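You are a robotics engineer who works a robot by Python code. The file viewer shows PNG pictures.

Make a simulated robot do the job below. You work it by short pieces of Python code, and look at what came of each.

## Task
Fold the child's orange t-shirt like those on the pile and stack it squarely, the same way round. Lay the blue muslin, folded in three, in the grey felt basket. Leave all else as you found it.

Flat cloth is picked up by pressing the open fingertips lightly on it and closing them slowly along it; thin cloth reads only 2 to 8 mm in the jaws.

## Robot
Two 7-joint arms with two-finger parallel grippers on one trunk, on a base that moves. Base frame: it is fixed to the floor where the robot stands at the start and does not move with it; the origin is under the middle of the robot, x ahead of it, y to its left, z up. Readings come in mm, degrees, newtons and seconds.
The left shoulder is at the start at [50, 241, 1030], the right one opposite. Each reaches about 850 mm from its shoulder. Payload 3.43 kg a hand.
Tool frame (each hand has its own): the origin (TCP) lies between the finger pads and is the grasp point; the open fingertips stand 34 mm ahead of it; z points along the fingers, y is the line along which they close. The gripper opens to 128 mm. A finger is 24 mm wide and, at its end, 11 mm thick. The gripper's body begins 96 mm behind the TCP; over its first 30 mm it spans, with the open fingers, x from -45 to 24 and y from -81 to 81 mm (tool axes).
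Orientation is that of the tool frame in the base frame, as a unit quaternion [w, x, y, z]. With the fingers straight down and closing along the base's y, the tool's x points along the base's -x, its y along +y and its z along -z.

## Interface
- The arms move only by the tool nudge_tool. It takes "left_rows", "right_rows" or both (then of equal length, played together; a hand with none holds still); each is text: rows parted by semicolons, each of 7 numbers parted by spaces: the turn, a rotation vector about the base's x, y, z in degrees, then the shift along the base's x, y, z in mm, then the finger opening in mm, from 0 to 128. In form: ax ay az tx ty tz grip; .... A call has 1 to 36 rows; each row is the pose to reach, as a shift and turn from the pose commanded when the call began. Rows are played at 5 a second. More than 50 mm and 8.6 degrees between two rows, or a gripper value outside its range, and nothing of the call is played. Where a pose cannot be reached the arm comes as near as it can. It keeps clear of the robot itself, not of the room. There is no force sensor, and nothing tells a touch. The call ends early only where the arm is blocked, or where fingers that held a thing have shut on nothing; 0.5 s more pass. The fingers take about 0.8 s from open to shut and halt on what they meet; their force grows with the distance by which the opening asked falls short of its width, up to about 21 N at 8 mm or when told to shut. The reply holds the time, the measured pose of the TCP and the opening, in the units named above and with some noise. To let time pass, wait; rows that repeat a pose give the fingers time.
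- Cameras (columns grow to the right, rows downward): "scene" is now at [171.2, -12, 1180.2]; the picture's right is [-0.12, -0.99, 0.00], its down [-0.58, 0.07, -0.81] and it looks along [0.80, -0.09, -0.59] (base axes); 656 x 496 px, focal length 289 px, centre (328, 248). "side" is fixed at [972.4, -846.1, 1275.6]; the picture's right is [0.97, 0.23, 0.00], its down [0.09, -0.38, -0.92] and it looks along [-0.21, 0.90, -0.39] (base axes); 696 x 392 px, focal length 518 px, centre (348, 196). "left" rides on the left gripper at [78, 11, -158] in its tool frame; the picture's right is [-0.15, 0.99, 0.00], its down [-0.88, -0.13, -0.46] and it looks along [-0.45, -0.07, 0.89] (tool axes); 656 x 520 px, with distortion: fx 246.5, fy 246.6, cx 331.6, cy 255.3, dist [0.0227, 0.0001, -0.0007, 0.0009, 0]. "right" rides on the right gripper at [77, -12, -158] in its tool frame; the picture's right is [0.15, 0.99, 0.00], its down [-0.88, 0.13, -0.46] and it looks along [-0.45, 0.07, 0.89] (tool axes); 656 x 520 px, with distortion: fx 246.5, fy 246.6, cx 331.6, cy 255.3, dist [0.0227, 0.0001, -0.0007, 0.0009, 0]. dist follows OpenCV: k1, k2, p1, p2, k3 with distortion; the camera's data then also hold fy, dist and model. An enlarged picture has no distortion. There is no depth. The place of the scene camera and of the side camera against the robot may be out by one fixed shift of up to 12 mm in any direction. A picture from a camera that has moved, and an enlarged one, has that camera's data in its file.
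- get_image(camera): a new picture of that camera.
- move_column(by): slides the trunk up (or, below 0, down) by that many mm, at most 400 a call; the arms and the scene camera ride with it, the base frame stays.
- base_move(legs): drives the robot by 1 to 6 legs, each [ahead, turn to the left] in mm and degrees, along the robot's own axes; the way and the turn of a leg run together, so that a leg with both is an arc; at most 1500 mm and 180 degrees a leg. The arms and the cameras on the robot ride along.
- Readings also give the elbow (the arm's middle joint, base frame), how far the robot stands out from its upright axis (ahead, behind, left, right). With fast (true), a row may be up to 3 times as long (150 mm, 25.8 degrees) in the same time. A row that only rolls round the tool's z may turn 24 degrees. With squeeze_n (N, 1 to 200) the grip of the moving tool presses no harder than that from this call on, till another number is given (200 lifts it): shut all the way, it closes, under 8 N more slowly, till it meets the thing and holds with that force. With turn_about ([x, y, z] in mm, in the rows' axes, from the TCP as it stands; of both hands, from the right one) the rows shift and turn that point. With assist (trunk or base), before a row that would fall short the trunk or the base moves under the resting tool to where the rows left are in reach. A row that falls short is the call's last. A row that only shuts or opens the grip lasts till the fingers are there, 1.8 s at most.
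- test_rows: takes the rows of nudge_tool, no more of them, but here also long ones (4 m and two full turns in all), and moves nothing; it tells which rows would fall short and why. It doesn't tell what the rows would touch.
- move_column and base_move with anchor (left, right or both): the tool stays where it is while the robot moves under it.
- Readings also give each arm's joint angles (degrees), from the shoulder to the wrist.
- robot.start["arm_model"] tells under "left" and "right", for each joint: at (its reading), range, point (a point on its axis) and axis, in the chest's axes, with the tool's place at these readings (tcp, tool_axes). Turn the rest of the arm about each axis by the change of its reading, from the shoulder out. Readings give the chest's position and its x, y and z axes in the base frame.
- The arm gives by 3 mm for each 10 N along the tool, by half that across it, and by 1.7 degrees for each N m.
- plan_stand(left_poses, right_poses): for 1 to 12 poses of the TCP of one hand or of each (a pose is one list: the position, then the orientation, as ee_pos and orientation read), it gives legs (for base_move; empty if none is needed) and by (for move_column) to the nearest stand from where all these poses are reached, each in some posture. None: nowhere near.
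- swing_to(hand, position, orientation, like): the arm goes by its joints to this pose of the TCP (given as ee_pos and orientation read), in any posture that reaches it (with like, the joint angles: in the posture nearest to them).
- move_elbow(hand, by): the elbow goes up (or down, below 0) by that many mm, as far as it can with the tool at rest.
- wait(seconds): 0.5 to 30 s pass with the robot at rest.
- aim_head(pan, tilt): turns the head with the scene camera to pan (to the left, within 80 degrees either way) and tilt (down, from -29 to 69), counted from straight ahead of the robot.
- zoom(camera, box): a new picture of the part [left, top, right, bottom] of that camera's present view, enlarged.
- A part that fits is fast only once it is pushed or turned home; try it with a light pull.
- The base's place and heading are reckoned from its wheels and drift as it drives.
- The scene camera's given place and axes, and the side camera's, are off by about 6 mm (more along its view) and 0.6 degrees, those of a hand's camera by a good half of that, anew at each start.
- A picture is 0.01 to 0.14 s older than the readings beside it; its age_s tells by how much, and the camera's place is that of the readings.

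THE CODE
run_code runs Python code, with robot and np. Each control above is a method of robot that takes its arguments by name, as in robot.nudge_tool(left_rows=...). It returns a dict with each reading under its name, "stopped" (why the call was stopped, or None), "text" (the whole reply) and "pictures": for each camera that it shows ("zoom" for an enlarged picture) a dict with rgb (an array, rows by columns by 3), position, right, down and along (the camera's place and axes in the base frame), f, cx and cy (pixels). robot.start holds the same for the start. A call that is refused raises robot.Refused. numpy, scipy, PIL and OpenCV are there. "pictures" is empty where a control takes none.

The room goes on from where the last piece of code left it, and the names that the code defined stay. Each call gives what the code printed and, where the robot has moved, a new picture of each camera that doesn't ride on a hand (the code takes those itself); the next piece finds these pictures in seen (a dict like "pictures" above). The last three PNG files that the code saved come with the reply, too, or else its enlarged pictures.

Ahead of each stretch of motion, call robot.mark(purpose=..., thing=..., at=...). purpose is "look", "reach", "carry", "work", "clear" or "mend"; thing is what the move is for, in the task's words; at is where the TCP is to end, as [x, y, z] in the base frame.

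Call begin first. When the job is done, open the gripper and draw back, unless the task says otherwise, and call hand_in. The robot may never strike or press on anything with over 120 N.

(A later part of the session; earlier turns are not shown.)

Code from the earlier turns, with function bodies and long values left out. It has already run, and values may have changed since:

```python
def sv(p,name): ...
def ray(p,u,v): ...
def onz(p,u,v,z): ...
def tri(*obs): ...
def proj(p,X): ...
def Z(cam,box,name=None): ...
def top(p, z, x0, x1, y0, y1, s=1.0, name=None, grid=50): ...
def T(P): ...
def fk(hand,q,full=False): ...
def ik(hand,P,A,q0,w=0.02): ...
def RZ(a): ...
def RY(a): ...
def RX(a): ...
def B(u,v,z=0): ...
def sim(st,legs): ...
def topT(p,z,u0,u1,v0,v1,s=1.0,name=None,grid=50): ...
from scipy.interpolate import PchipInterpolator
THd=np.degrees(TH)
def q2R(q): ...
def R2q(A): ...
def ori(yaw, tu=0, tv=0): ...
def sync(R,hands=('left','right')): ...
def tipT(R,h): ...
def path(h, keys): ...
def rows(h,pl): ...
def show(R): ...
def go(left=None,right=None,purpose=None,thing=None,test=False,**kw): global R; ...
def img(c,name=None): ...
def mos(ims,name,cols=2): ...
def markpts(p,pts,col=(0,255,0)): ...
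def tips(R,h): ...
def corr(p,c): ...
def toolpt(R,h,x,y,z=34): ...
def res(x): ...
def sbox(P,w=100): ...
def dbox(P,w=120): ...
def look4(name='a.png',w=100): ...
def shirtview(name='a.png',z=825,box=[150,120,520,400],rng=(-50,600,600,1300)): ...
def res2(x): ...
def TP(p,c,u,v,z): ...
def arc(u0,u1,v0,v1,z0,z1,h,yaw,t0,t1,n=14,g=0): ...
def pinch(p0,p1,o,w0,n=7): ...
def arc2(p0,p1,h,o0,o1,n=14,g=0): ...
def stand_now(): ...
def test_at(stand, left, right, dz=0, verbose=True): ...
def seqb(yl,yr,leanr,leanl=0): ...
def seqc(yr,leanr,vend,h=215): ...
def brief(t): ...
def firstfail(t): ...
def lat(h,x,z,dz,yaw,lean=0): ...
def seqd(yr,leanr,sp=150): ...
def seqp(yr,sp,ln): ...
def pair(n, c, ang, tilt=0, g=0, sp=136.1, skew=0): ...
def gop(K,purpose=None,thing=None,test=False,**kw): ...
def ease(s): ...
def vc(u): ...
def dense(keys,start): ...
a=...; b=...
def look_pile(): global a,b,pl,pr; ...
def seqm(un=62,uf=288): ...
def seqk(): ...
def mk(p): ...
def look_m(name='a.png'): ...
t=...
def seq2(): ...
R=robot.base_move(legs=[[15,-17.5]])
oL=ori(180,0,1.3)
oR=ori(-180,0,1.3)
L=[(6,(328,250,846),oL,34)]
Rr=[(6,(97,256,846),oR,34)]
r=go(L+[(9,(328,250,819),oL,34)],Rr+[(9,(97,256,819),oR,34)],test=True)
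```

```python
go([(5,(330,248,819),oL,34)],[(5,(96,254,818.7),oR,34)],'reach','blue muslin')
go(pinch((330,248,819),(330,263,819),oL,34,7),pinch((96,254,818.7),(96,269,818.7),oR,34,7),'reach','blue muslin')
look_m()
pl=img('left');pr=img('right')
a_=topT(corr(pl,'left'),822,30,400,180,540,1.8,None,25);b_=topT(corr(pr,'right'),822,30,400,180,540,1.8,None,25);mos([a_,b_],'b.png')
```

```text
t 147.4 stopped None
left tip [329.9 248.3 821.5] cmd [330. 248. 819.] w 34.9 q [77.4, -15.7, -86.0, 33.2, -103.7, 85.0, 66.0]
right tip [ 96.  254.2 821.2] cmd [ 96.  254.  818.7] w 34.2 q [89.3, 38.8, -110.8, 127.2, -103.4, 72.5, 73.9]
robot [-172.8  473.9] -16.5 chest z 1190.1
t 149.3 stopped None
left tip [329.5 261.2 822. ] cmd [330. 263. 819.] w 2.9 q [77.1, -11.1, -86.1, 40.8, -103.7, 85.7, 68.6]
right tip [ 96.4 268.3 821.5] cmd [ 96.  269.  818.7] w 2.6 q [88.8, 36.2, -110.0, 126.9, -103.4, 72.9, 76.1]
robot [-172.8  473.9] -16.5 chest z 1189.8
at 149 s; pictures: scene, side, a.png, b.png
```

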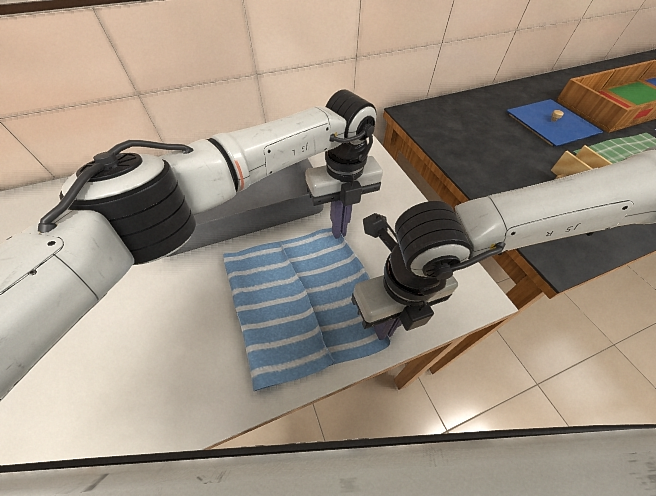

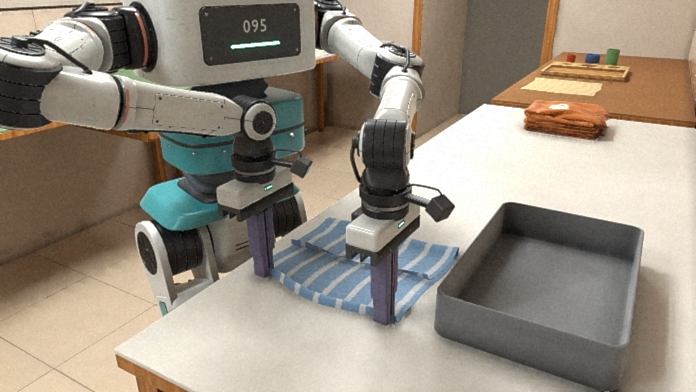

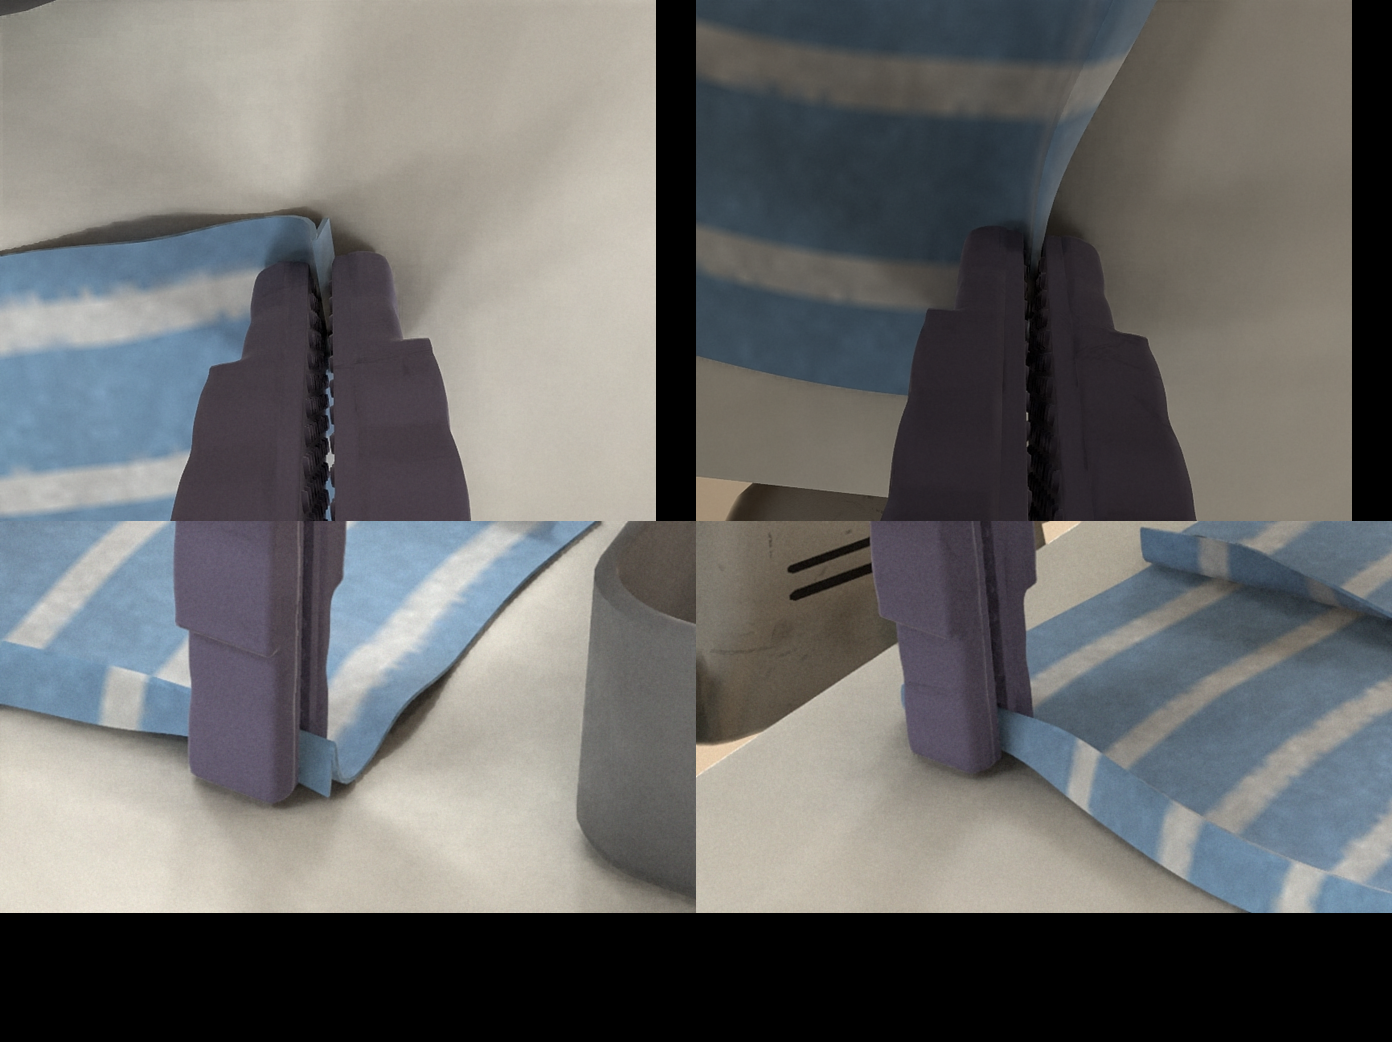

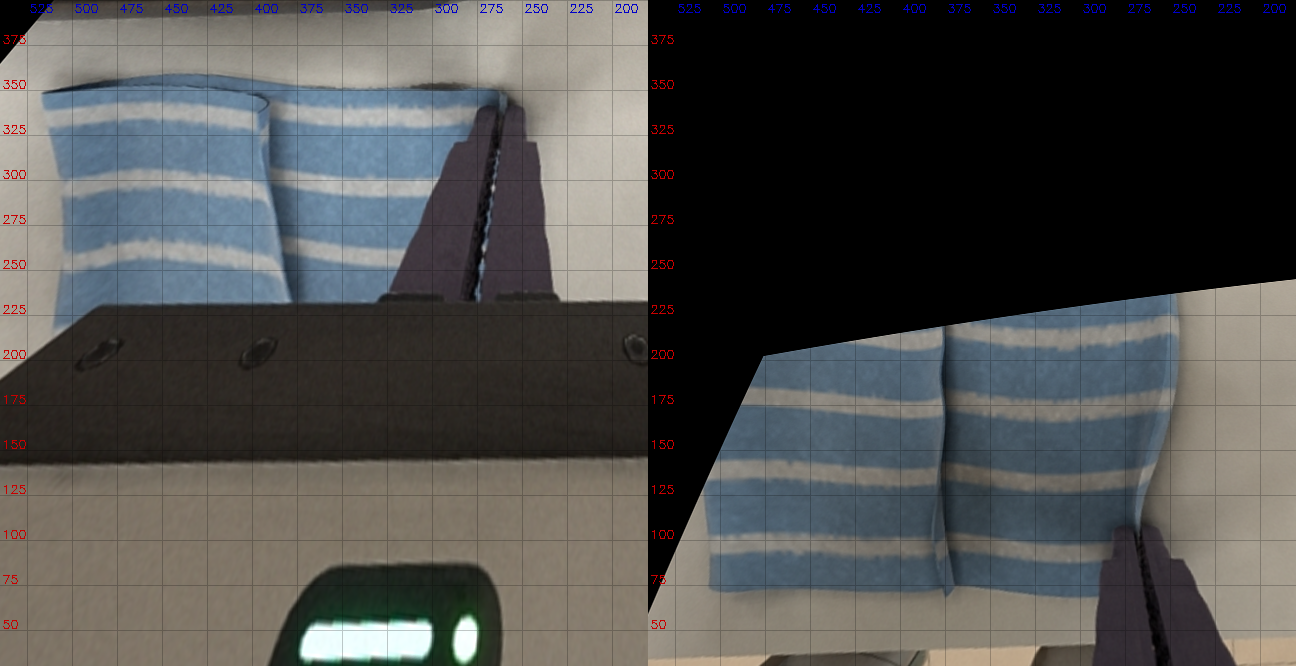

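```python
for t in (-20,-15,-10):
    L=arc2((330,262,823),(332,476,836),84,oL,ori(180,0,t),15);Rr=arc2((96,269,823),(96,473,836),82,oR,ori(-180,0,t),15)
    r=go(L,Rr,test=True)
    if 'every row' in r['text']: break
print(t)
if 'every row' in r['text']:
    go(L,Rr,'work','blue muslin');look_m()
    pl=img('left');pr=img('right')
    a_=topT(corr(pl,'left'),826,30,400,280,600,2,None,25);b_=topT(corr(pr,'right'),826,30,400,280,600,2,None,25);mos([a_,b_],'b.png')
```

```text
right hand would fall short: row 13, 14, 15 (row 13: the arm would meet the robot's body; short by 15.0 mm and 1.0 degrees; no clear posture reaches the last pose from here; it does with the tool turned by [14.0, -4.0, 0.0] degrees about the base axes; with assist the robot looks for a place from which the rows are in reach)
every row is in reach
-15
t 153.1 stopped None
left tip [332.2 476.2 836. ] cmd [332. 476. 836.] w 3.2 q [67.5, 45.0, -77.1, 99.9, -100.8, 75.5, 69.1]
right tip [ 96.3 472.6 836.4] cmd [ 96. 473. 836.] w 2.6 q [85.4, -17.6, -104.1, 95.6, -94.1, 92.7, 97.6]
robot [-172.8  473.9] -16.5 chest z 1190.5
at 153 s; pictures: scene, side, a.png, b.png
```

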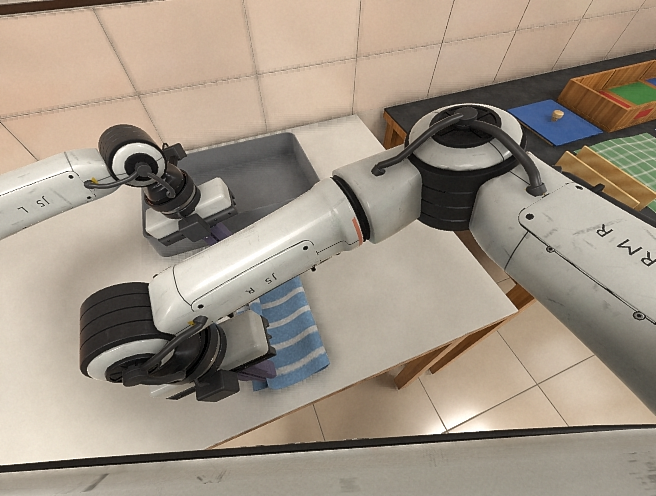

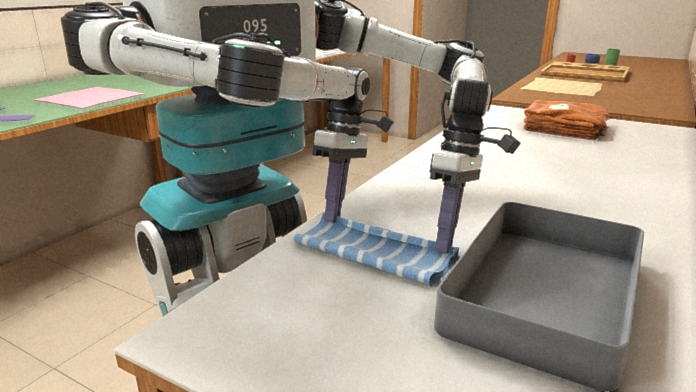

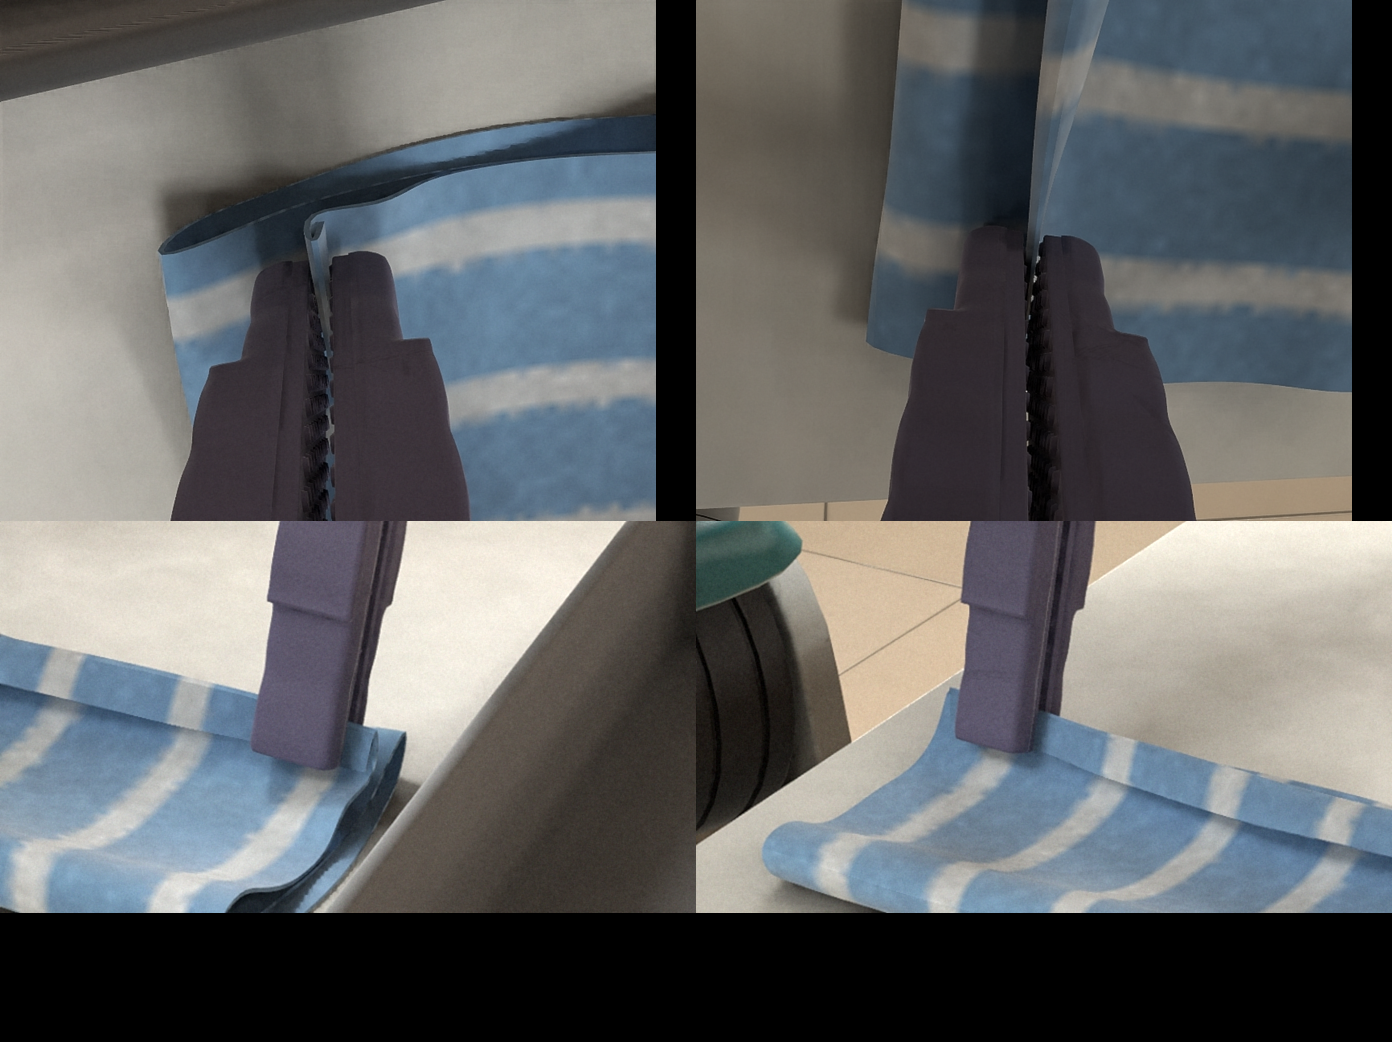

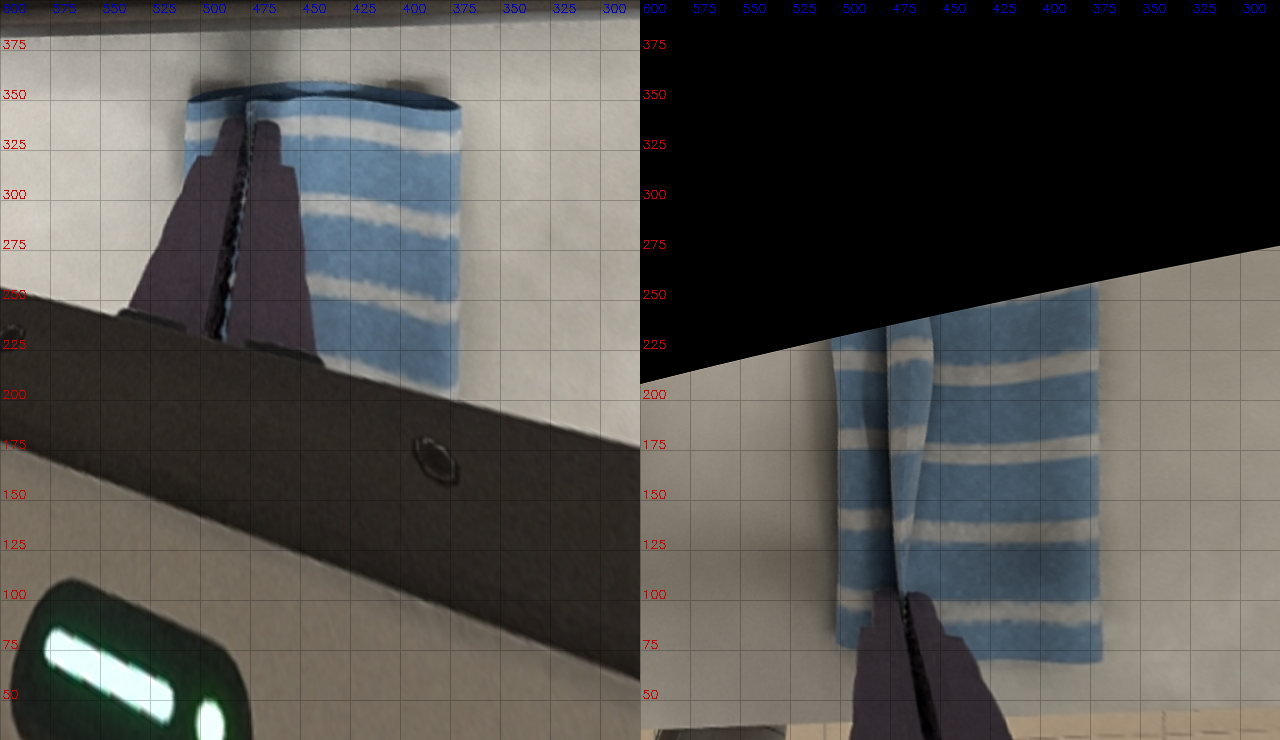

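```python
L=[(2,(332,475,830),ori(180,0,-10),0),(5,(332,490,830),ori(180,0,-2),34),(9,(332,524,834),ori(180,0,3),38),(12,(328,522,875),ori(180,0,0),38)]
Rr=[(2,(96,472,830),ori(-180,0,-10),0),(5,(96,487,830),ori(-180,0,-2),34),(9,(96,521,834),ori(-180,0,3),38),(12,(100,519,875),ori(-180,0,0),38)]
r=go(L,Rr,test=True)
if 'every row' in r['text']:
    go(L,Rr,'clear','blue muslin')
    pl=img('left');pr=img('right')
    a_=topT(corr(pl,'left'),826,30,400,280,600,2,None,25);b_=topT(corr(pr,'right'),826,30,400,280,600,2,None,25);mos([a_,b_],'b.png');Z('side',[280,195,480,308],'a.png')
```

```text
every row is in reach
t 156.0 stopped None
left tip [328.3 522.  875. ] cmd [328. 522. 875.] w 38.1 q [75.7, 42.1, -79.5, 100.6, -100.3, 93.0, 73.8]
right tip [100.  518.8 874.9] cmd [100. 519. 875.] w 37.4 q [86.1, -12.0, -95.8, 101.3, -94.9, 85.7, 97.0]
robot [-172.8  473.9] -16.5 chest z 1190.4
at 156 s; pictures: scene, side, b.png, a.png
```

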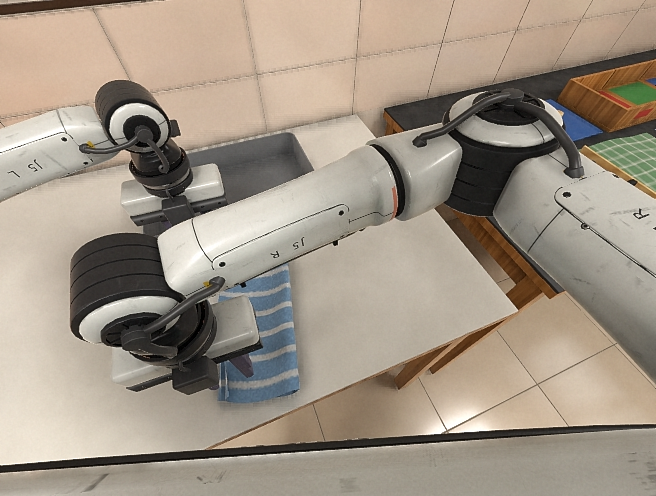

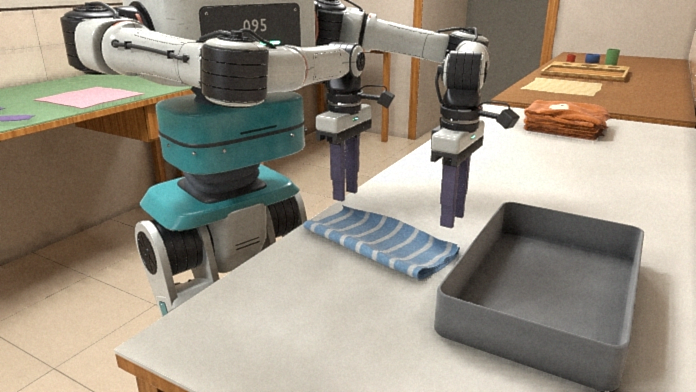

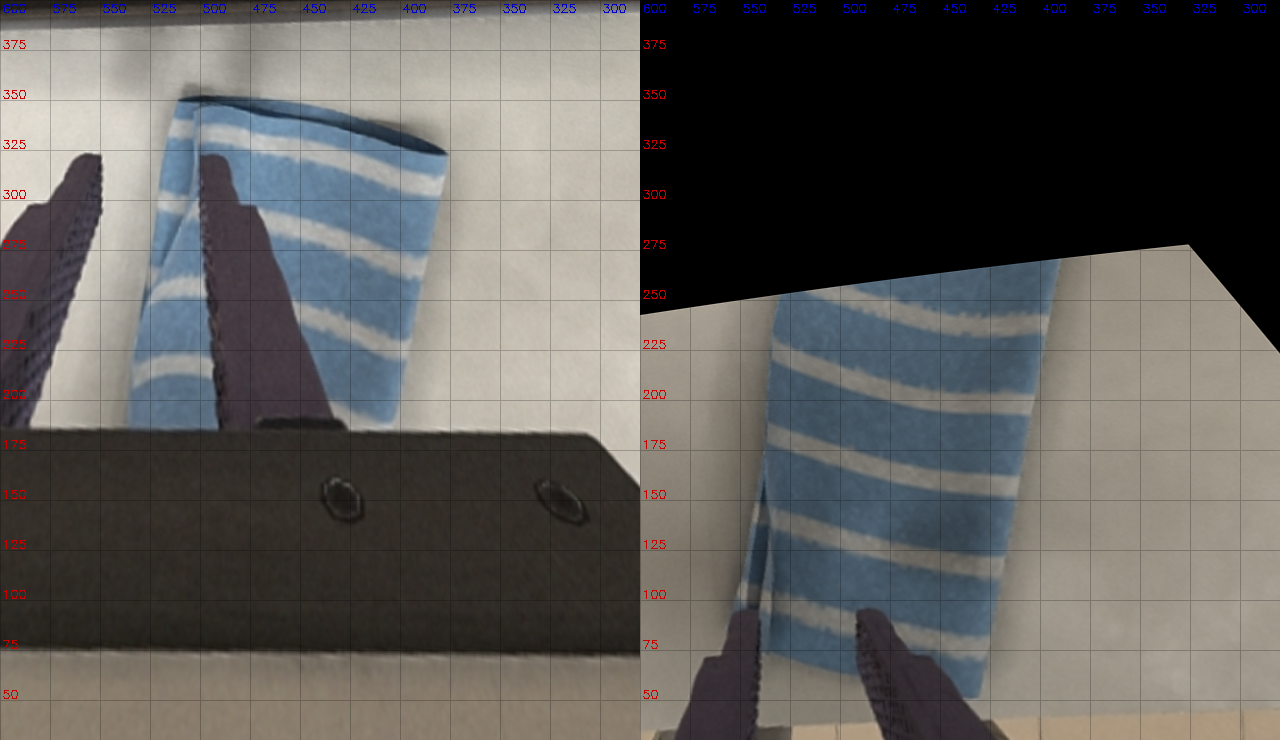

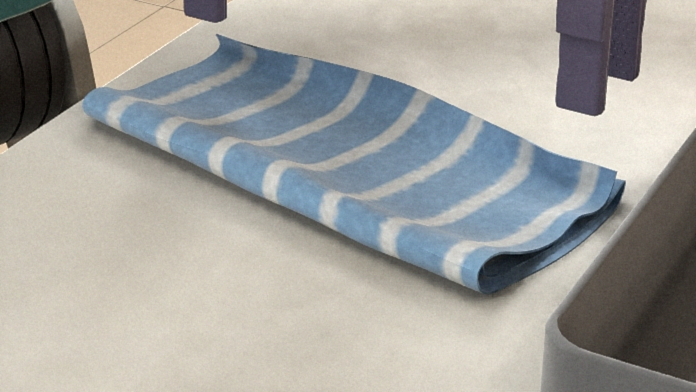

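```python
nn=np.array([0.179,0.984,0])
def oriy(yaw,ang,t):  # hand turned by ang, fingers lean t along the closing line
    return RZ(THd)@RZ(ang)@RX(t)@RZ(-THd)@ori(yaw)
oL=oriy(180,-10,-2.5);oR=oriy(-180,-10,-2.5)
pL=np.array([324,516.5,819.5])-16.5*nn;pR=np.array([102,552,819.3])-16.5*nn
L=[(4,tuple(pL+[0,0,30]),oL,44),(8,tuple(pL),oL,44)];Rr=[(4,tuple(pR+[0,0,30]),oR,44),(8,tuple(pR),oR,44)]
r=go(L,Rr,test=True)
if 'every row' in r['text']:
    go(L,Rr,'reach','blue muslin');look_m()
```

```text
every row is in reach
t 158.0 stopped None
left tip [321.2 499.7 822.8] cmd [321.  500.3 819.5] w 44.8 q [70.4, 40.1, -81.8, 98.7, -104.6, 85.4, 64.5]
right tip [ 98.6 535.9 822.2] cmd [ 99.  535.8 819.3] w 42.6 q [78.1, -17.5, -100.3, 92.5, -100.8, 86.7, 105.1]
robot [-172.8  473.9] -16.5 chest z 1190.2
at 158 s; pictures: scene, side, a.png
```

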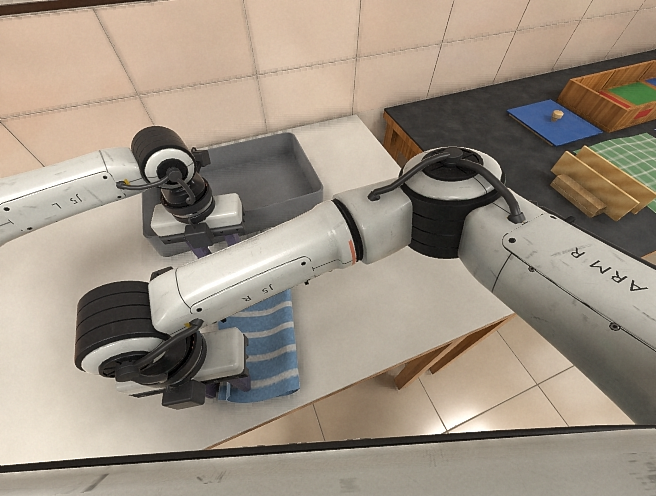

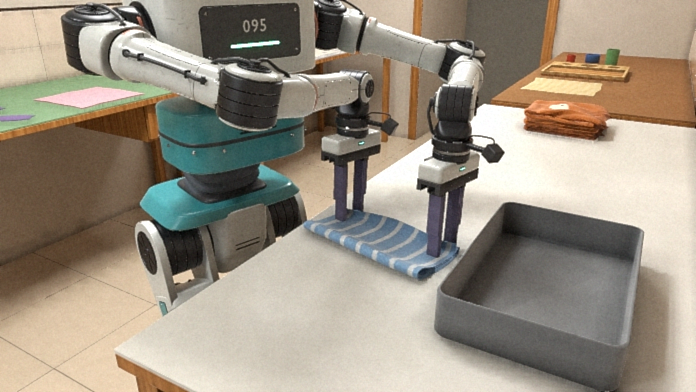

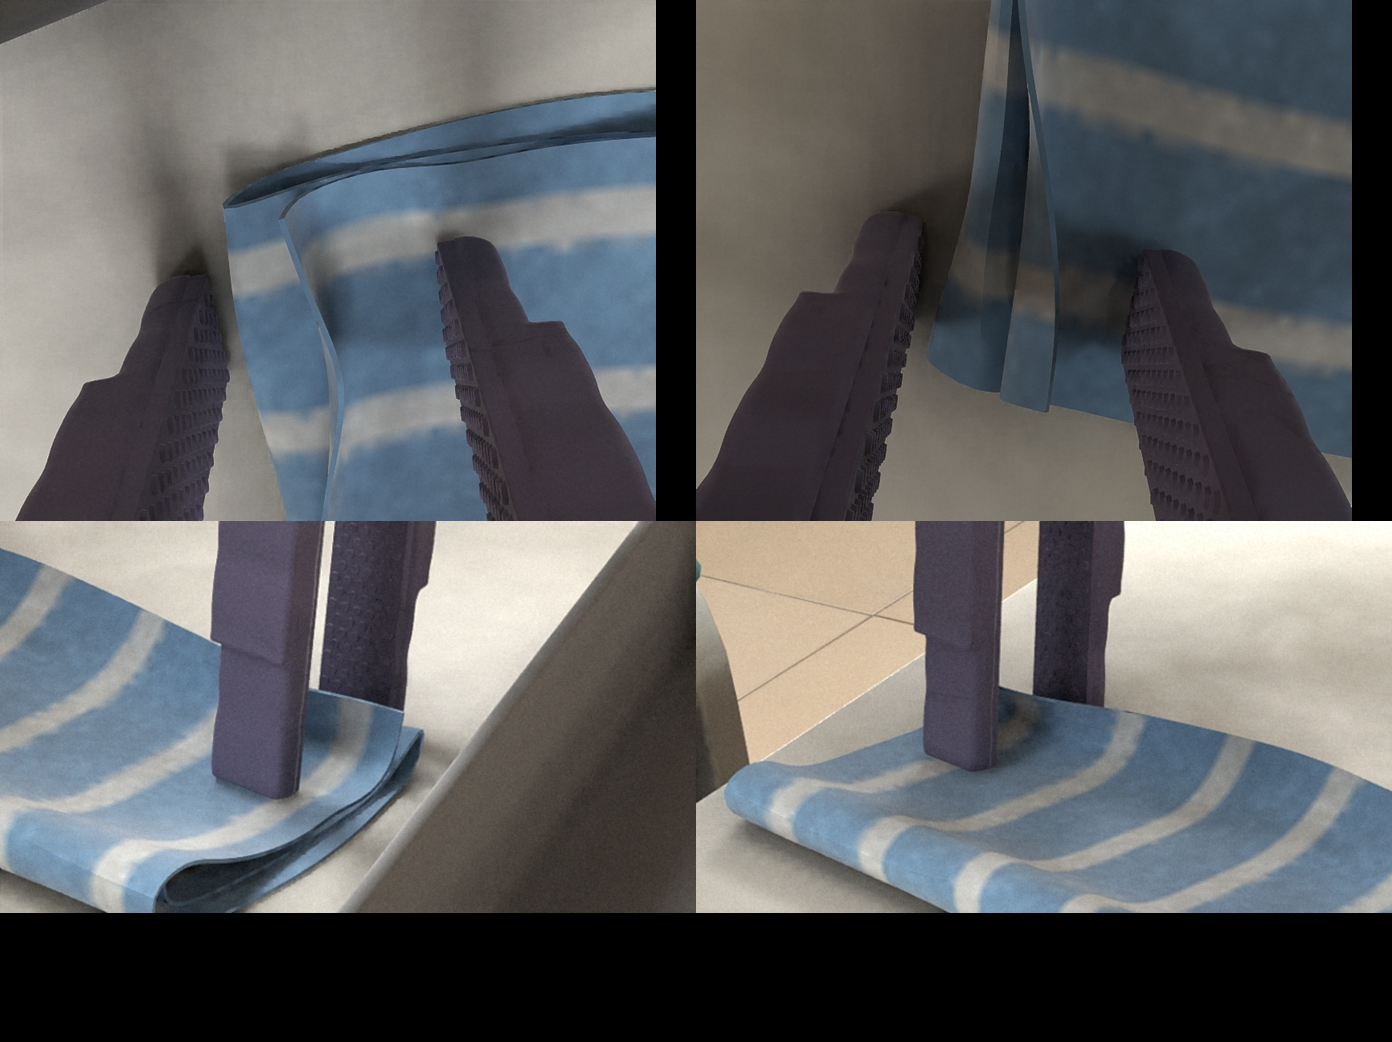

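```python
go(pinch(pL,pL-19.5*nn+[0,0,0.5],oL,44,8),pinch(pR,pR-19.5*nn+[0,0,0.5],oR,44,8),'reach','blue muslin')
look_m('a.png')
gL=tipT(R,'left');gR=tipT(R,'right');cm=(gL+gR)/2;dd=gL-gR;SP=float(np.hypot(dd[0],dd[1]));A0=np.degrees(np.arctan2(dd[1],dd[0]));print(cm,SP,A0)
def pairm(n,c,ang,tilt=0,g=0):
    d=np.array([np.cos(np.radians(ang+A0+10)),np.sin(np.radians(ang+A0+10)),0])*SP/2;c=np.array(c,float)
    return (n,tuple(c+d),oriy(180,ang,-tilt),g),(n,tuple(c-d),oriy(-180,ang,-tilt),g)
def densem(keys,start):
    ts=[0]+[k[0] for k in keys];X=np.array([start]+[k[1:] for k in keys],float)
    Y=PchipInterpolator(ts,X)(np.arange(1,ts[-1]+1))
    return [pairm(i+1,y[:3],y[3],y[4],y[5]) for i,y in enumerate(Y)]
m1=[(3,cm[0]-2,cm[1]-10,856,-10,2,0),(10,cm[0]+2,cm[1]-70,975,-10,0,0)]
if min(R['left_width'],R['right_width'])>2:
    K=densem(m1,[cm[0],cm[1],821,-10,2.5,0]);r=gop(K,test=True)
    if 'every row' in r['text']:
        gop(K,'carry','blue muslin');Z('side',[260,100,520,280],'b.png');pl=img('left');pr=img('right');mos([pl['rgb'],pr['rgb']],'c.png')
```

```text
t 160.0 stopped None
left tip [316.8 480.6 823.5] cmd [317.6 481.1 820. ] w 8.6 q [70.7, 37.0, -81.9, 97.6, -104.9, 85.9, 66.1]
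right tip [ 96.4 517.9 823.6] cmd [ 95.6 516.6 819.8] w 5.1 q [78.7, -13.8, -100.2, 97.3, -101.3, 86.2, 106.2]
robot [-172.8  473.9] -16.5 chest z 1189.8
[206.6  499.25 823.55] 223.53400188785596 -9.605592962105028
every row is in reach
t 162.5 stopped None
left tip [318.2 410.1 975.5] cmd [318.8 410.6 975. ] w 3.5 q [88.6, 22.5, -77.8, 87.6, -91.8, 101.5, 71.2]
right tip [ 98.3 447.6 975.5] cmd [ 98.4 447.9 975. ] w 3.5 q [91.9, 0.6, -80.7, 112.4, -84.6, 98.1, 106.0]
robot [-172.9  473.8] -16.5 chest z 1188.8
at 163 s; pictures: scene, side, a.png, b.png, c.png
```

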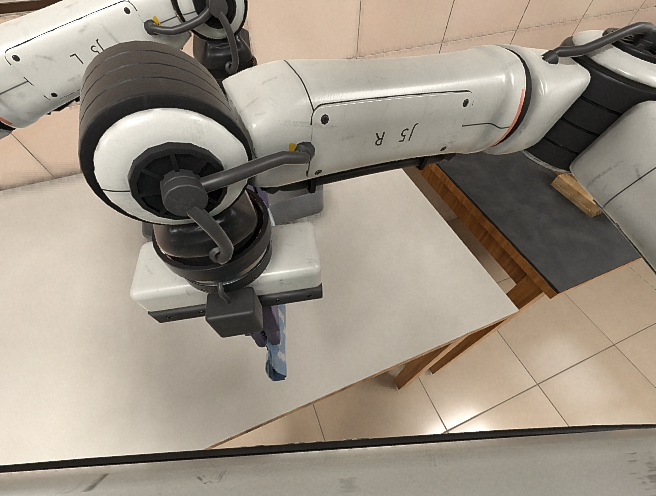

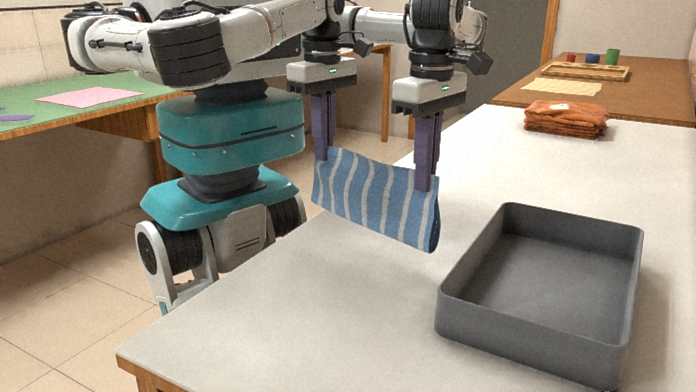

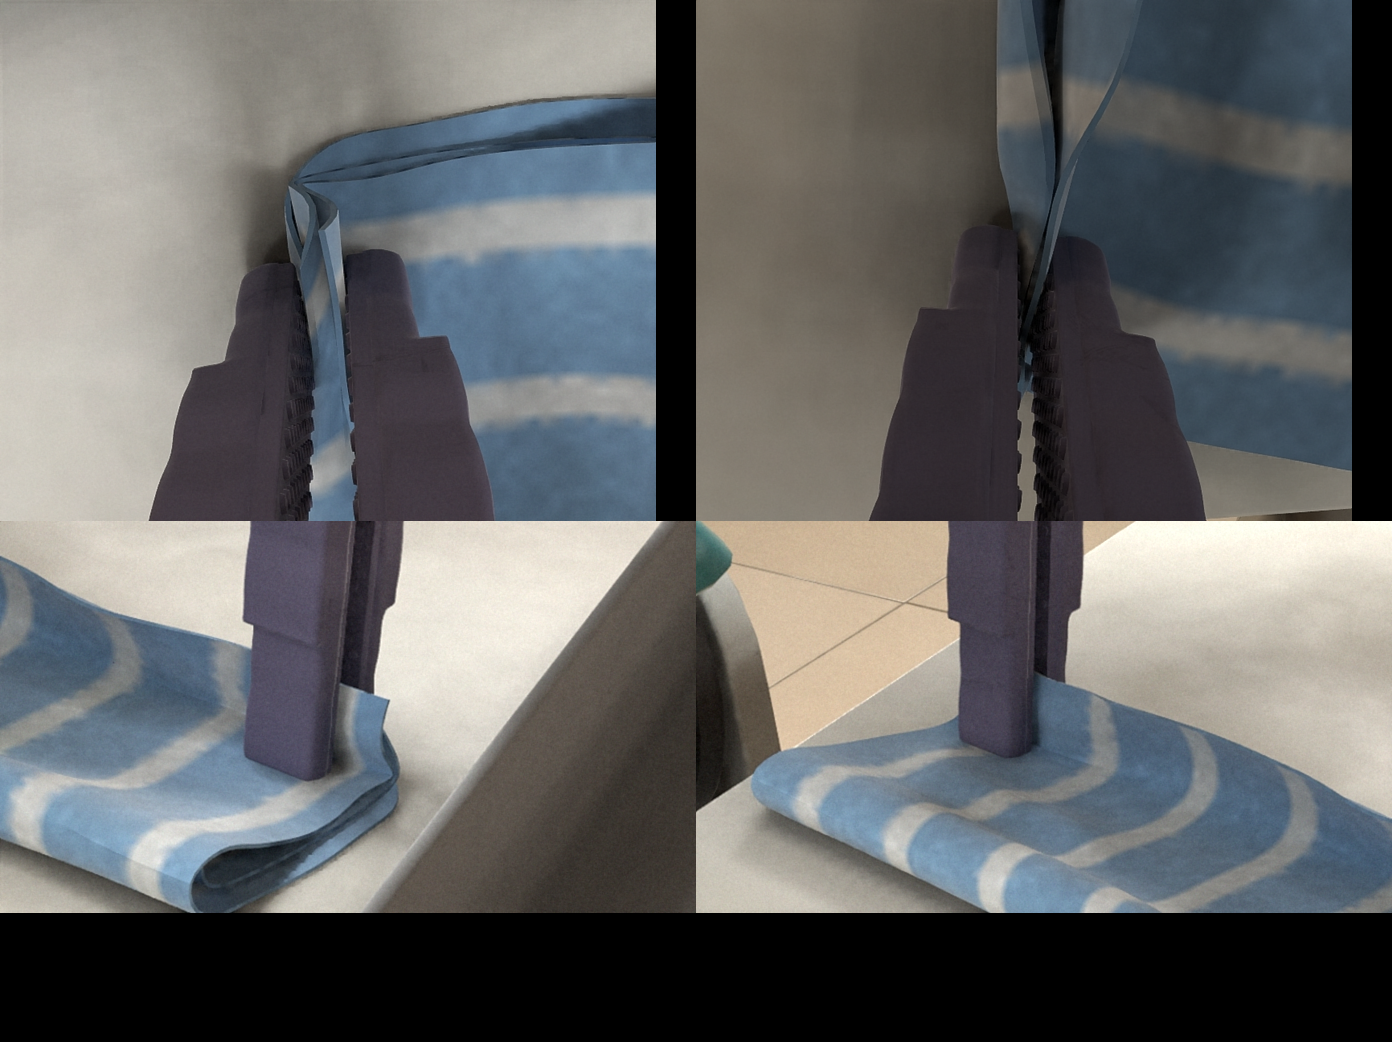

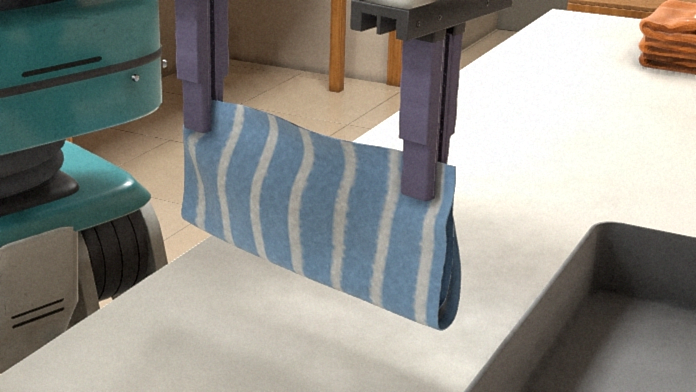

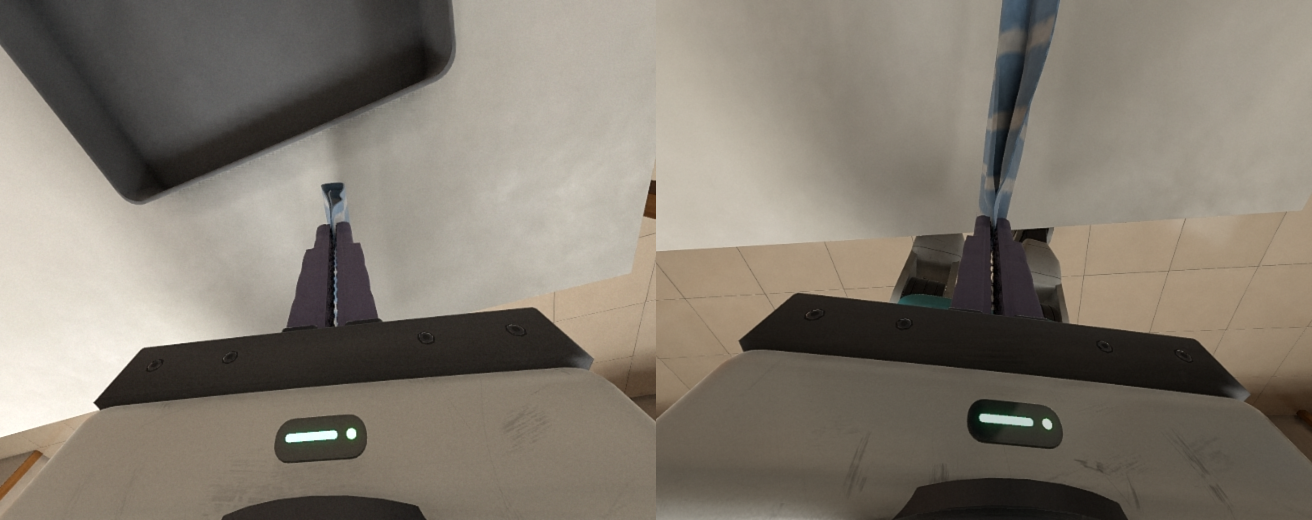

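```python
s1_=list(m1[-1][1:])
m2=[(4,s1_[0]+10,s1_[1]-16,995,12,0,0),(10,s1_[0]+42,s1_[1]-68,1025,56,0,0),(14,s1_[0]+52,s1_[1]-88,1030,75,0,0)]
K=densem(m2,s1_);r=gop(K,test=True)
if 'every row' in r['text']:
    gop(K,'carry','blue muslin')
    robot.mark(purpose='carry',thing='blue muslin',at=B(290,470,1064).round(1).tolist())
    R=robot.base_move(legs=[[12,17]]);sync(R);show(R)
    sn=img('scene');pl=img('left');pr=img('right');mos([pl['rgb'],pr['rgb']],'c.png')
    a_=topT(corr(sn,'scene'),894,330,700,220,700,1.4,None,25);b_=topT(corr(pr,'right'),894,330,700,220,700,1.4,None,25);c_=topT(corr(pl,'left'),894,330,700,220,700,1.4,None,25);mos([a_,b_,c_],'b.png')
```

```text
every row is in reach
t 166.9 stopped None
left tip [ 289.2  449.  1029.7] cmd [ 288.8  449.4 1030. ] w 3.5 q [103.0, 30.4, -86.9, 97.2, -77.3, 98.1, 159.4]
right tip [ 232.7  233.  1030.2] cmd [ 232.4  233.1 1030. ] w 3.5 q [100.5, 29.3, -83.7, 95.4, -79.7, 100.3, -23.8]
robot [-172.8  473.9] -16.5 chest z 1189.8
t 168.6 stopped None
left tip [ 285.6  584.6 1029.6] cmd [ 285.6  584.6 1029.6] w 3.5 q [103.0, 30.4, -86.9, 97.3, -77.3, 98.2, 159.8]
right tip [ 295.7  361.7 1029.7] cmd [ 295.7  361.7 1029.7] w 3.5 q [100.4, 29.3, -83.7, 95.5, -79.7, 100.3, -24.0]
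robot [-160.8  465.7] 0.4 chest z 1189.7
at 169 s; pictures: scene, side, c.png, b.png
```

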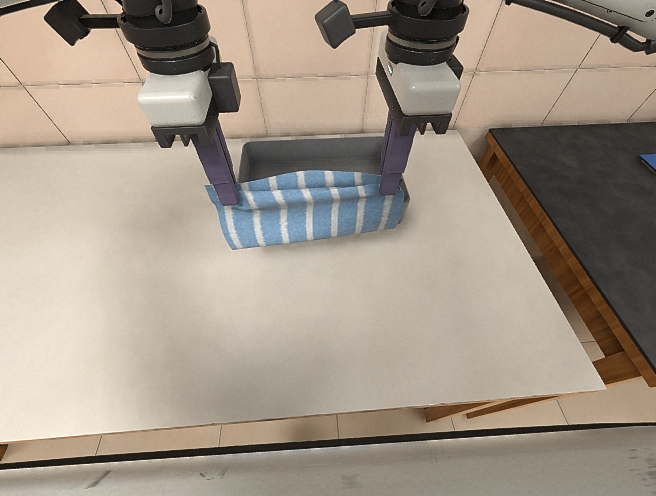

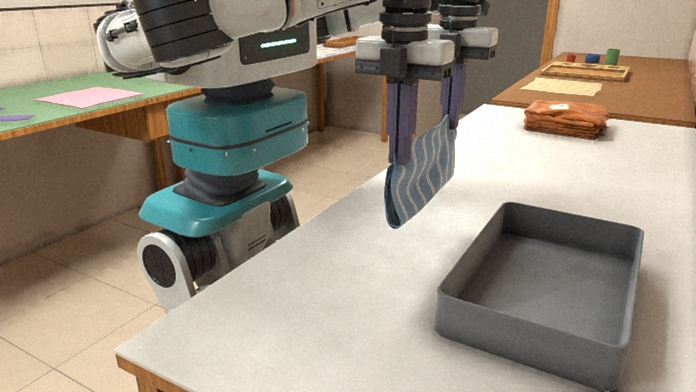

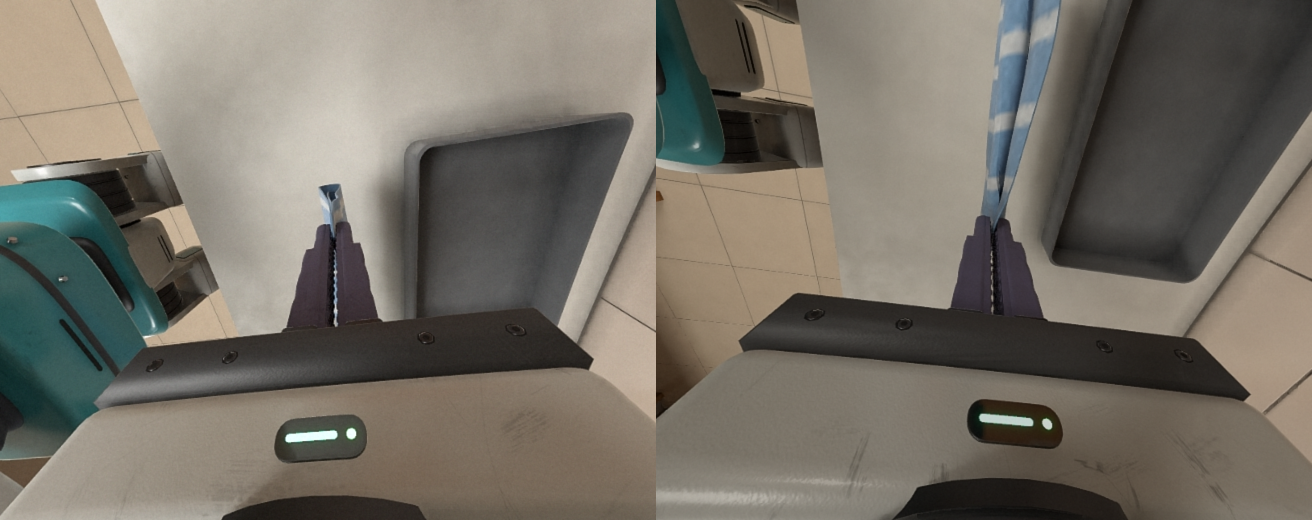

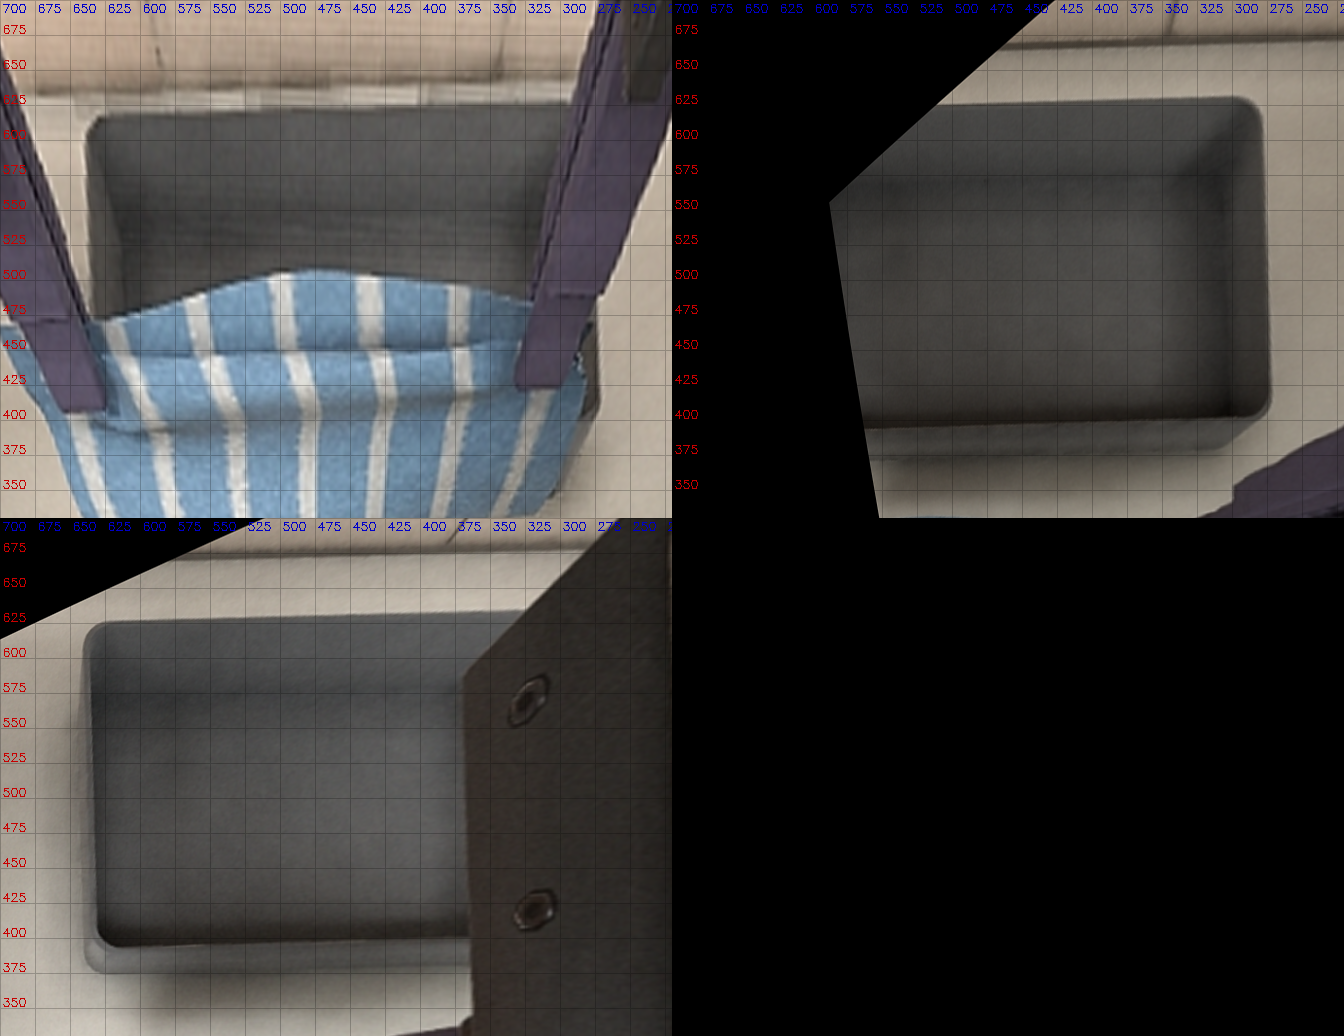

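```python
c0=(tipT(R,'left')+tipT(R,'right'))/2;d=tipT(R,'left')-tipT(R,'right');a0=np.degrees(np.arctan2(d[1],d[0]))-(A0+10)
def vb(u): return 455+(u-512)*0.03
m3=[(6,450,460,1028,91.7,16,0),(10,555,vb(560),998,91.7,30,0),(14,576,vb(576),940,91.7,33,0),(18,540,vb(540),893,91.7,33,0),(22,502,vb(502),856,91.7,33,0),(25,486,vb(486),842,91.7,32,0)]
m4=[(2,482,vb(482),838,91.7,31,0),(5,473,vb(473),844,91.7,20,30),(8,455,vb(455),848,91.7,7,36),(13,450,vb(450),950,91.7,4,50)]
r=gop(densem(m3+[(k[0]+22+3,)+k[1:] for k in m4[:3]],list(c0)+[a0,0,0]),test=True)
def look_b():
    global a,b,pl,pr
    a=Z('side',[420,170,680,316]);b=Z('scene',[215,100,435,266]);pl=img('left');pr=img('right');mos([a['rgb'],b['rgb'],pl['rgb'],pr['rgb']],'a.png')
if 'every row' in r['text']:
    gop(densem(m3,list(c0)+[a0,0,0]),'carry','blue muslin');look_b()
```

```text
every row is in reach
t 174.2 stopped None
left tip [481.9 566.2 841.9] cmd [481.9 565.9 842. ] w 3.5 q [83.8, 20.9, -103.0, 81.1, -125.7, 61.9, 164.8]
right tip [489.9 342.6 841.9] cmd [490.1 342.5 842. ] w 3.5 q [80.3, 27.9, -97.6, 83.4, -127.6, 61.0, -23.1]
robot [-160.7  465.6] 0.4 chest z 1190.2
at 174 s; pictures: scene, side, a.png
```

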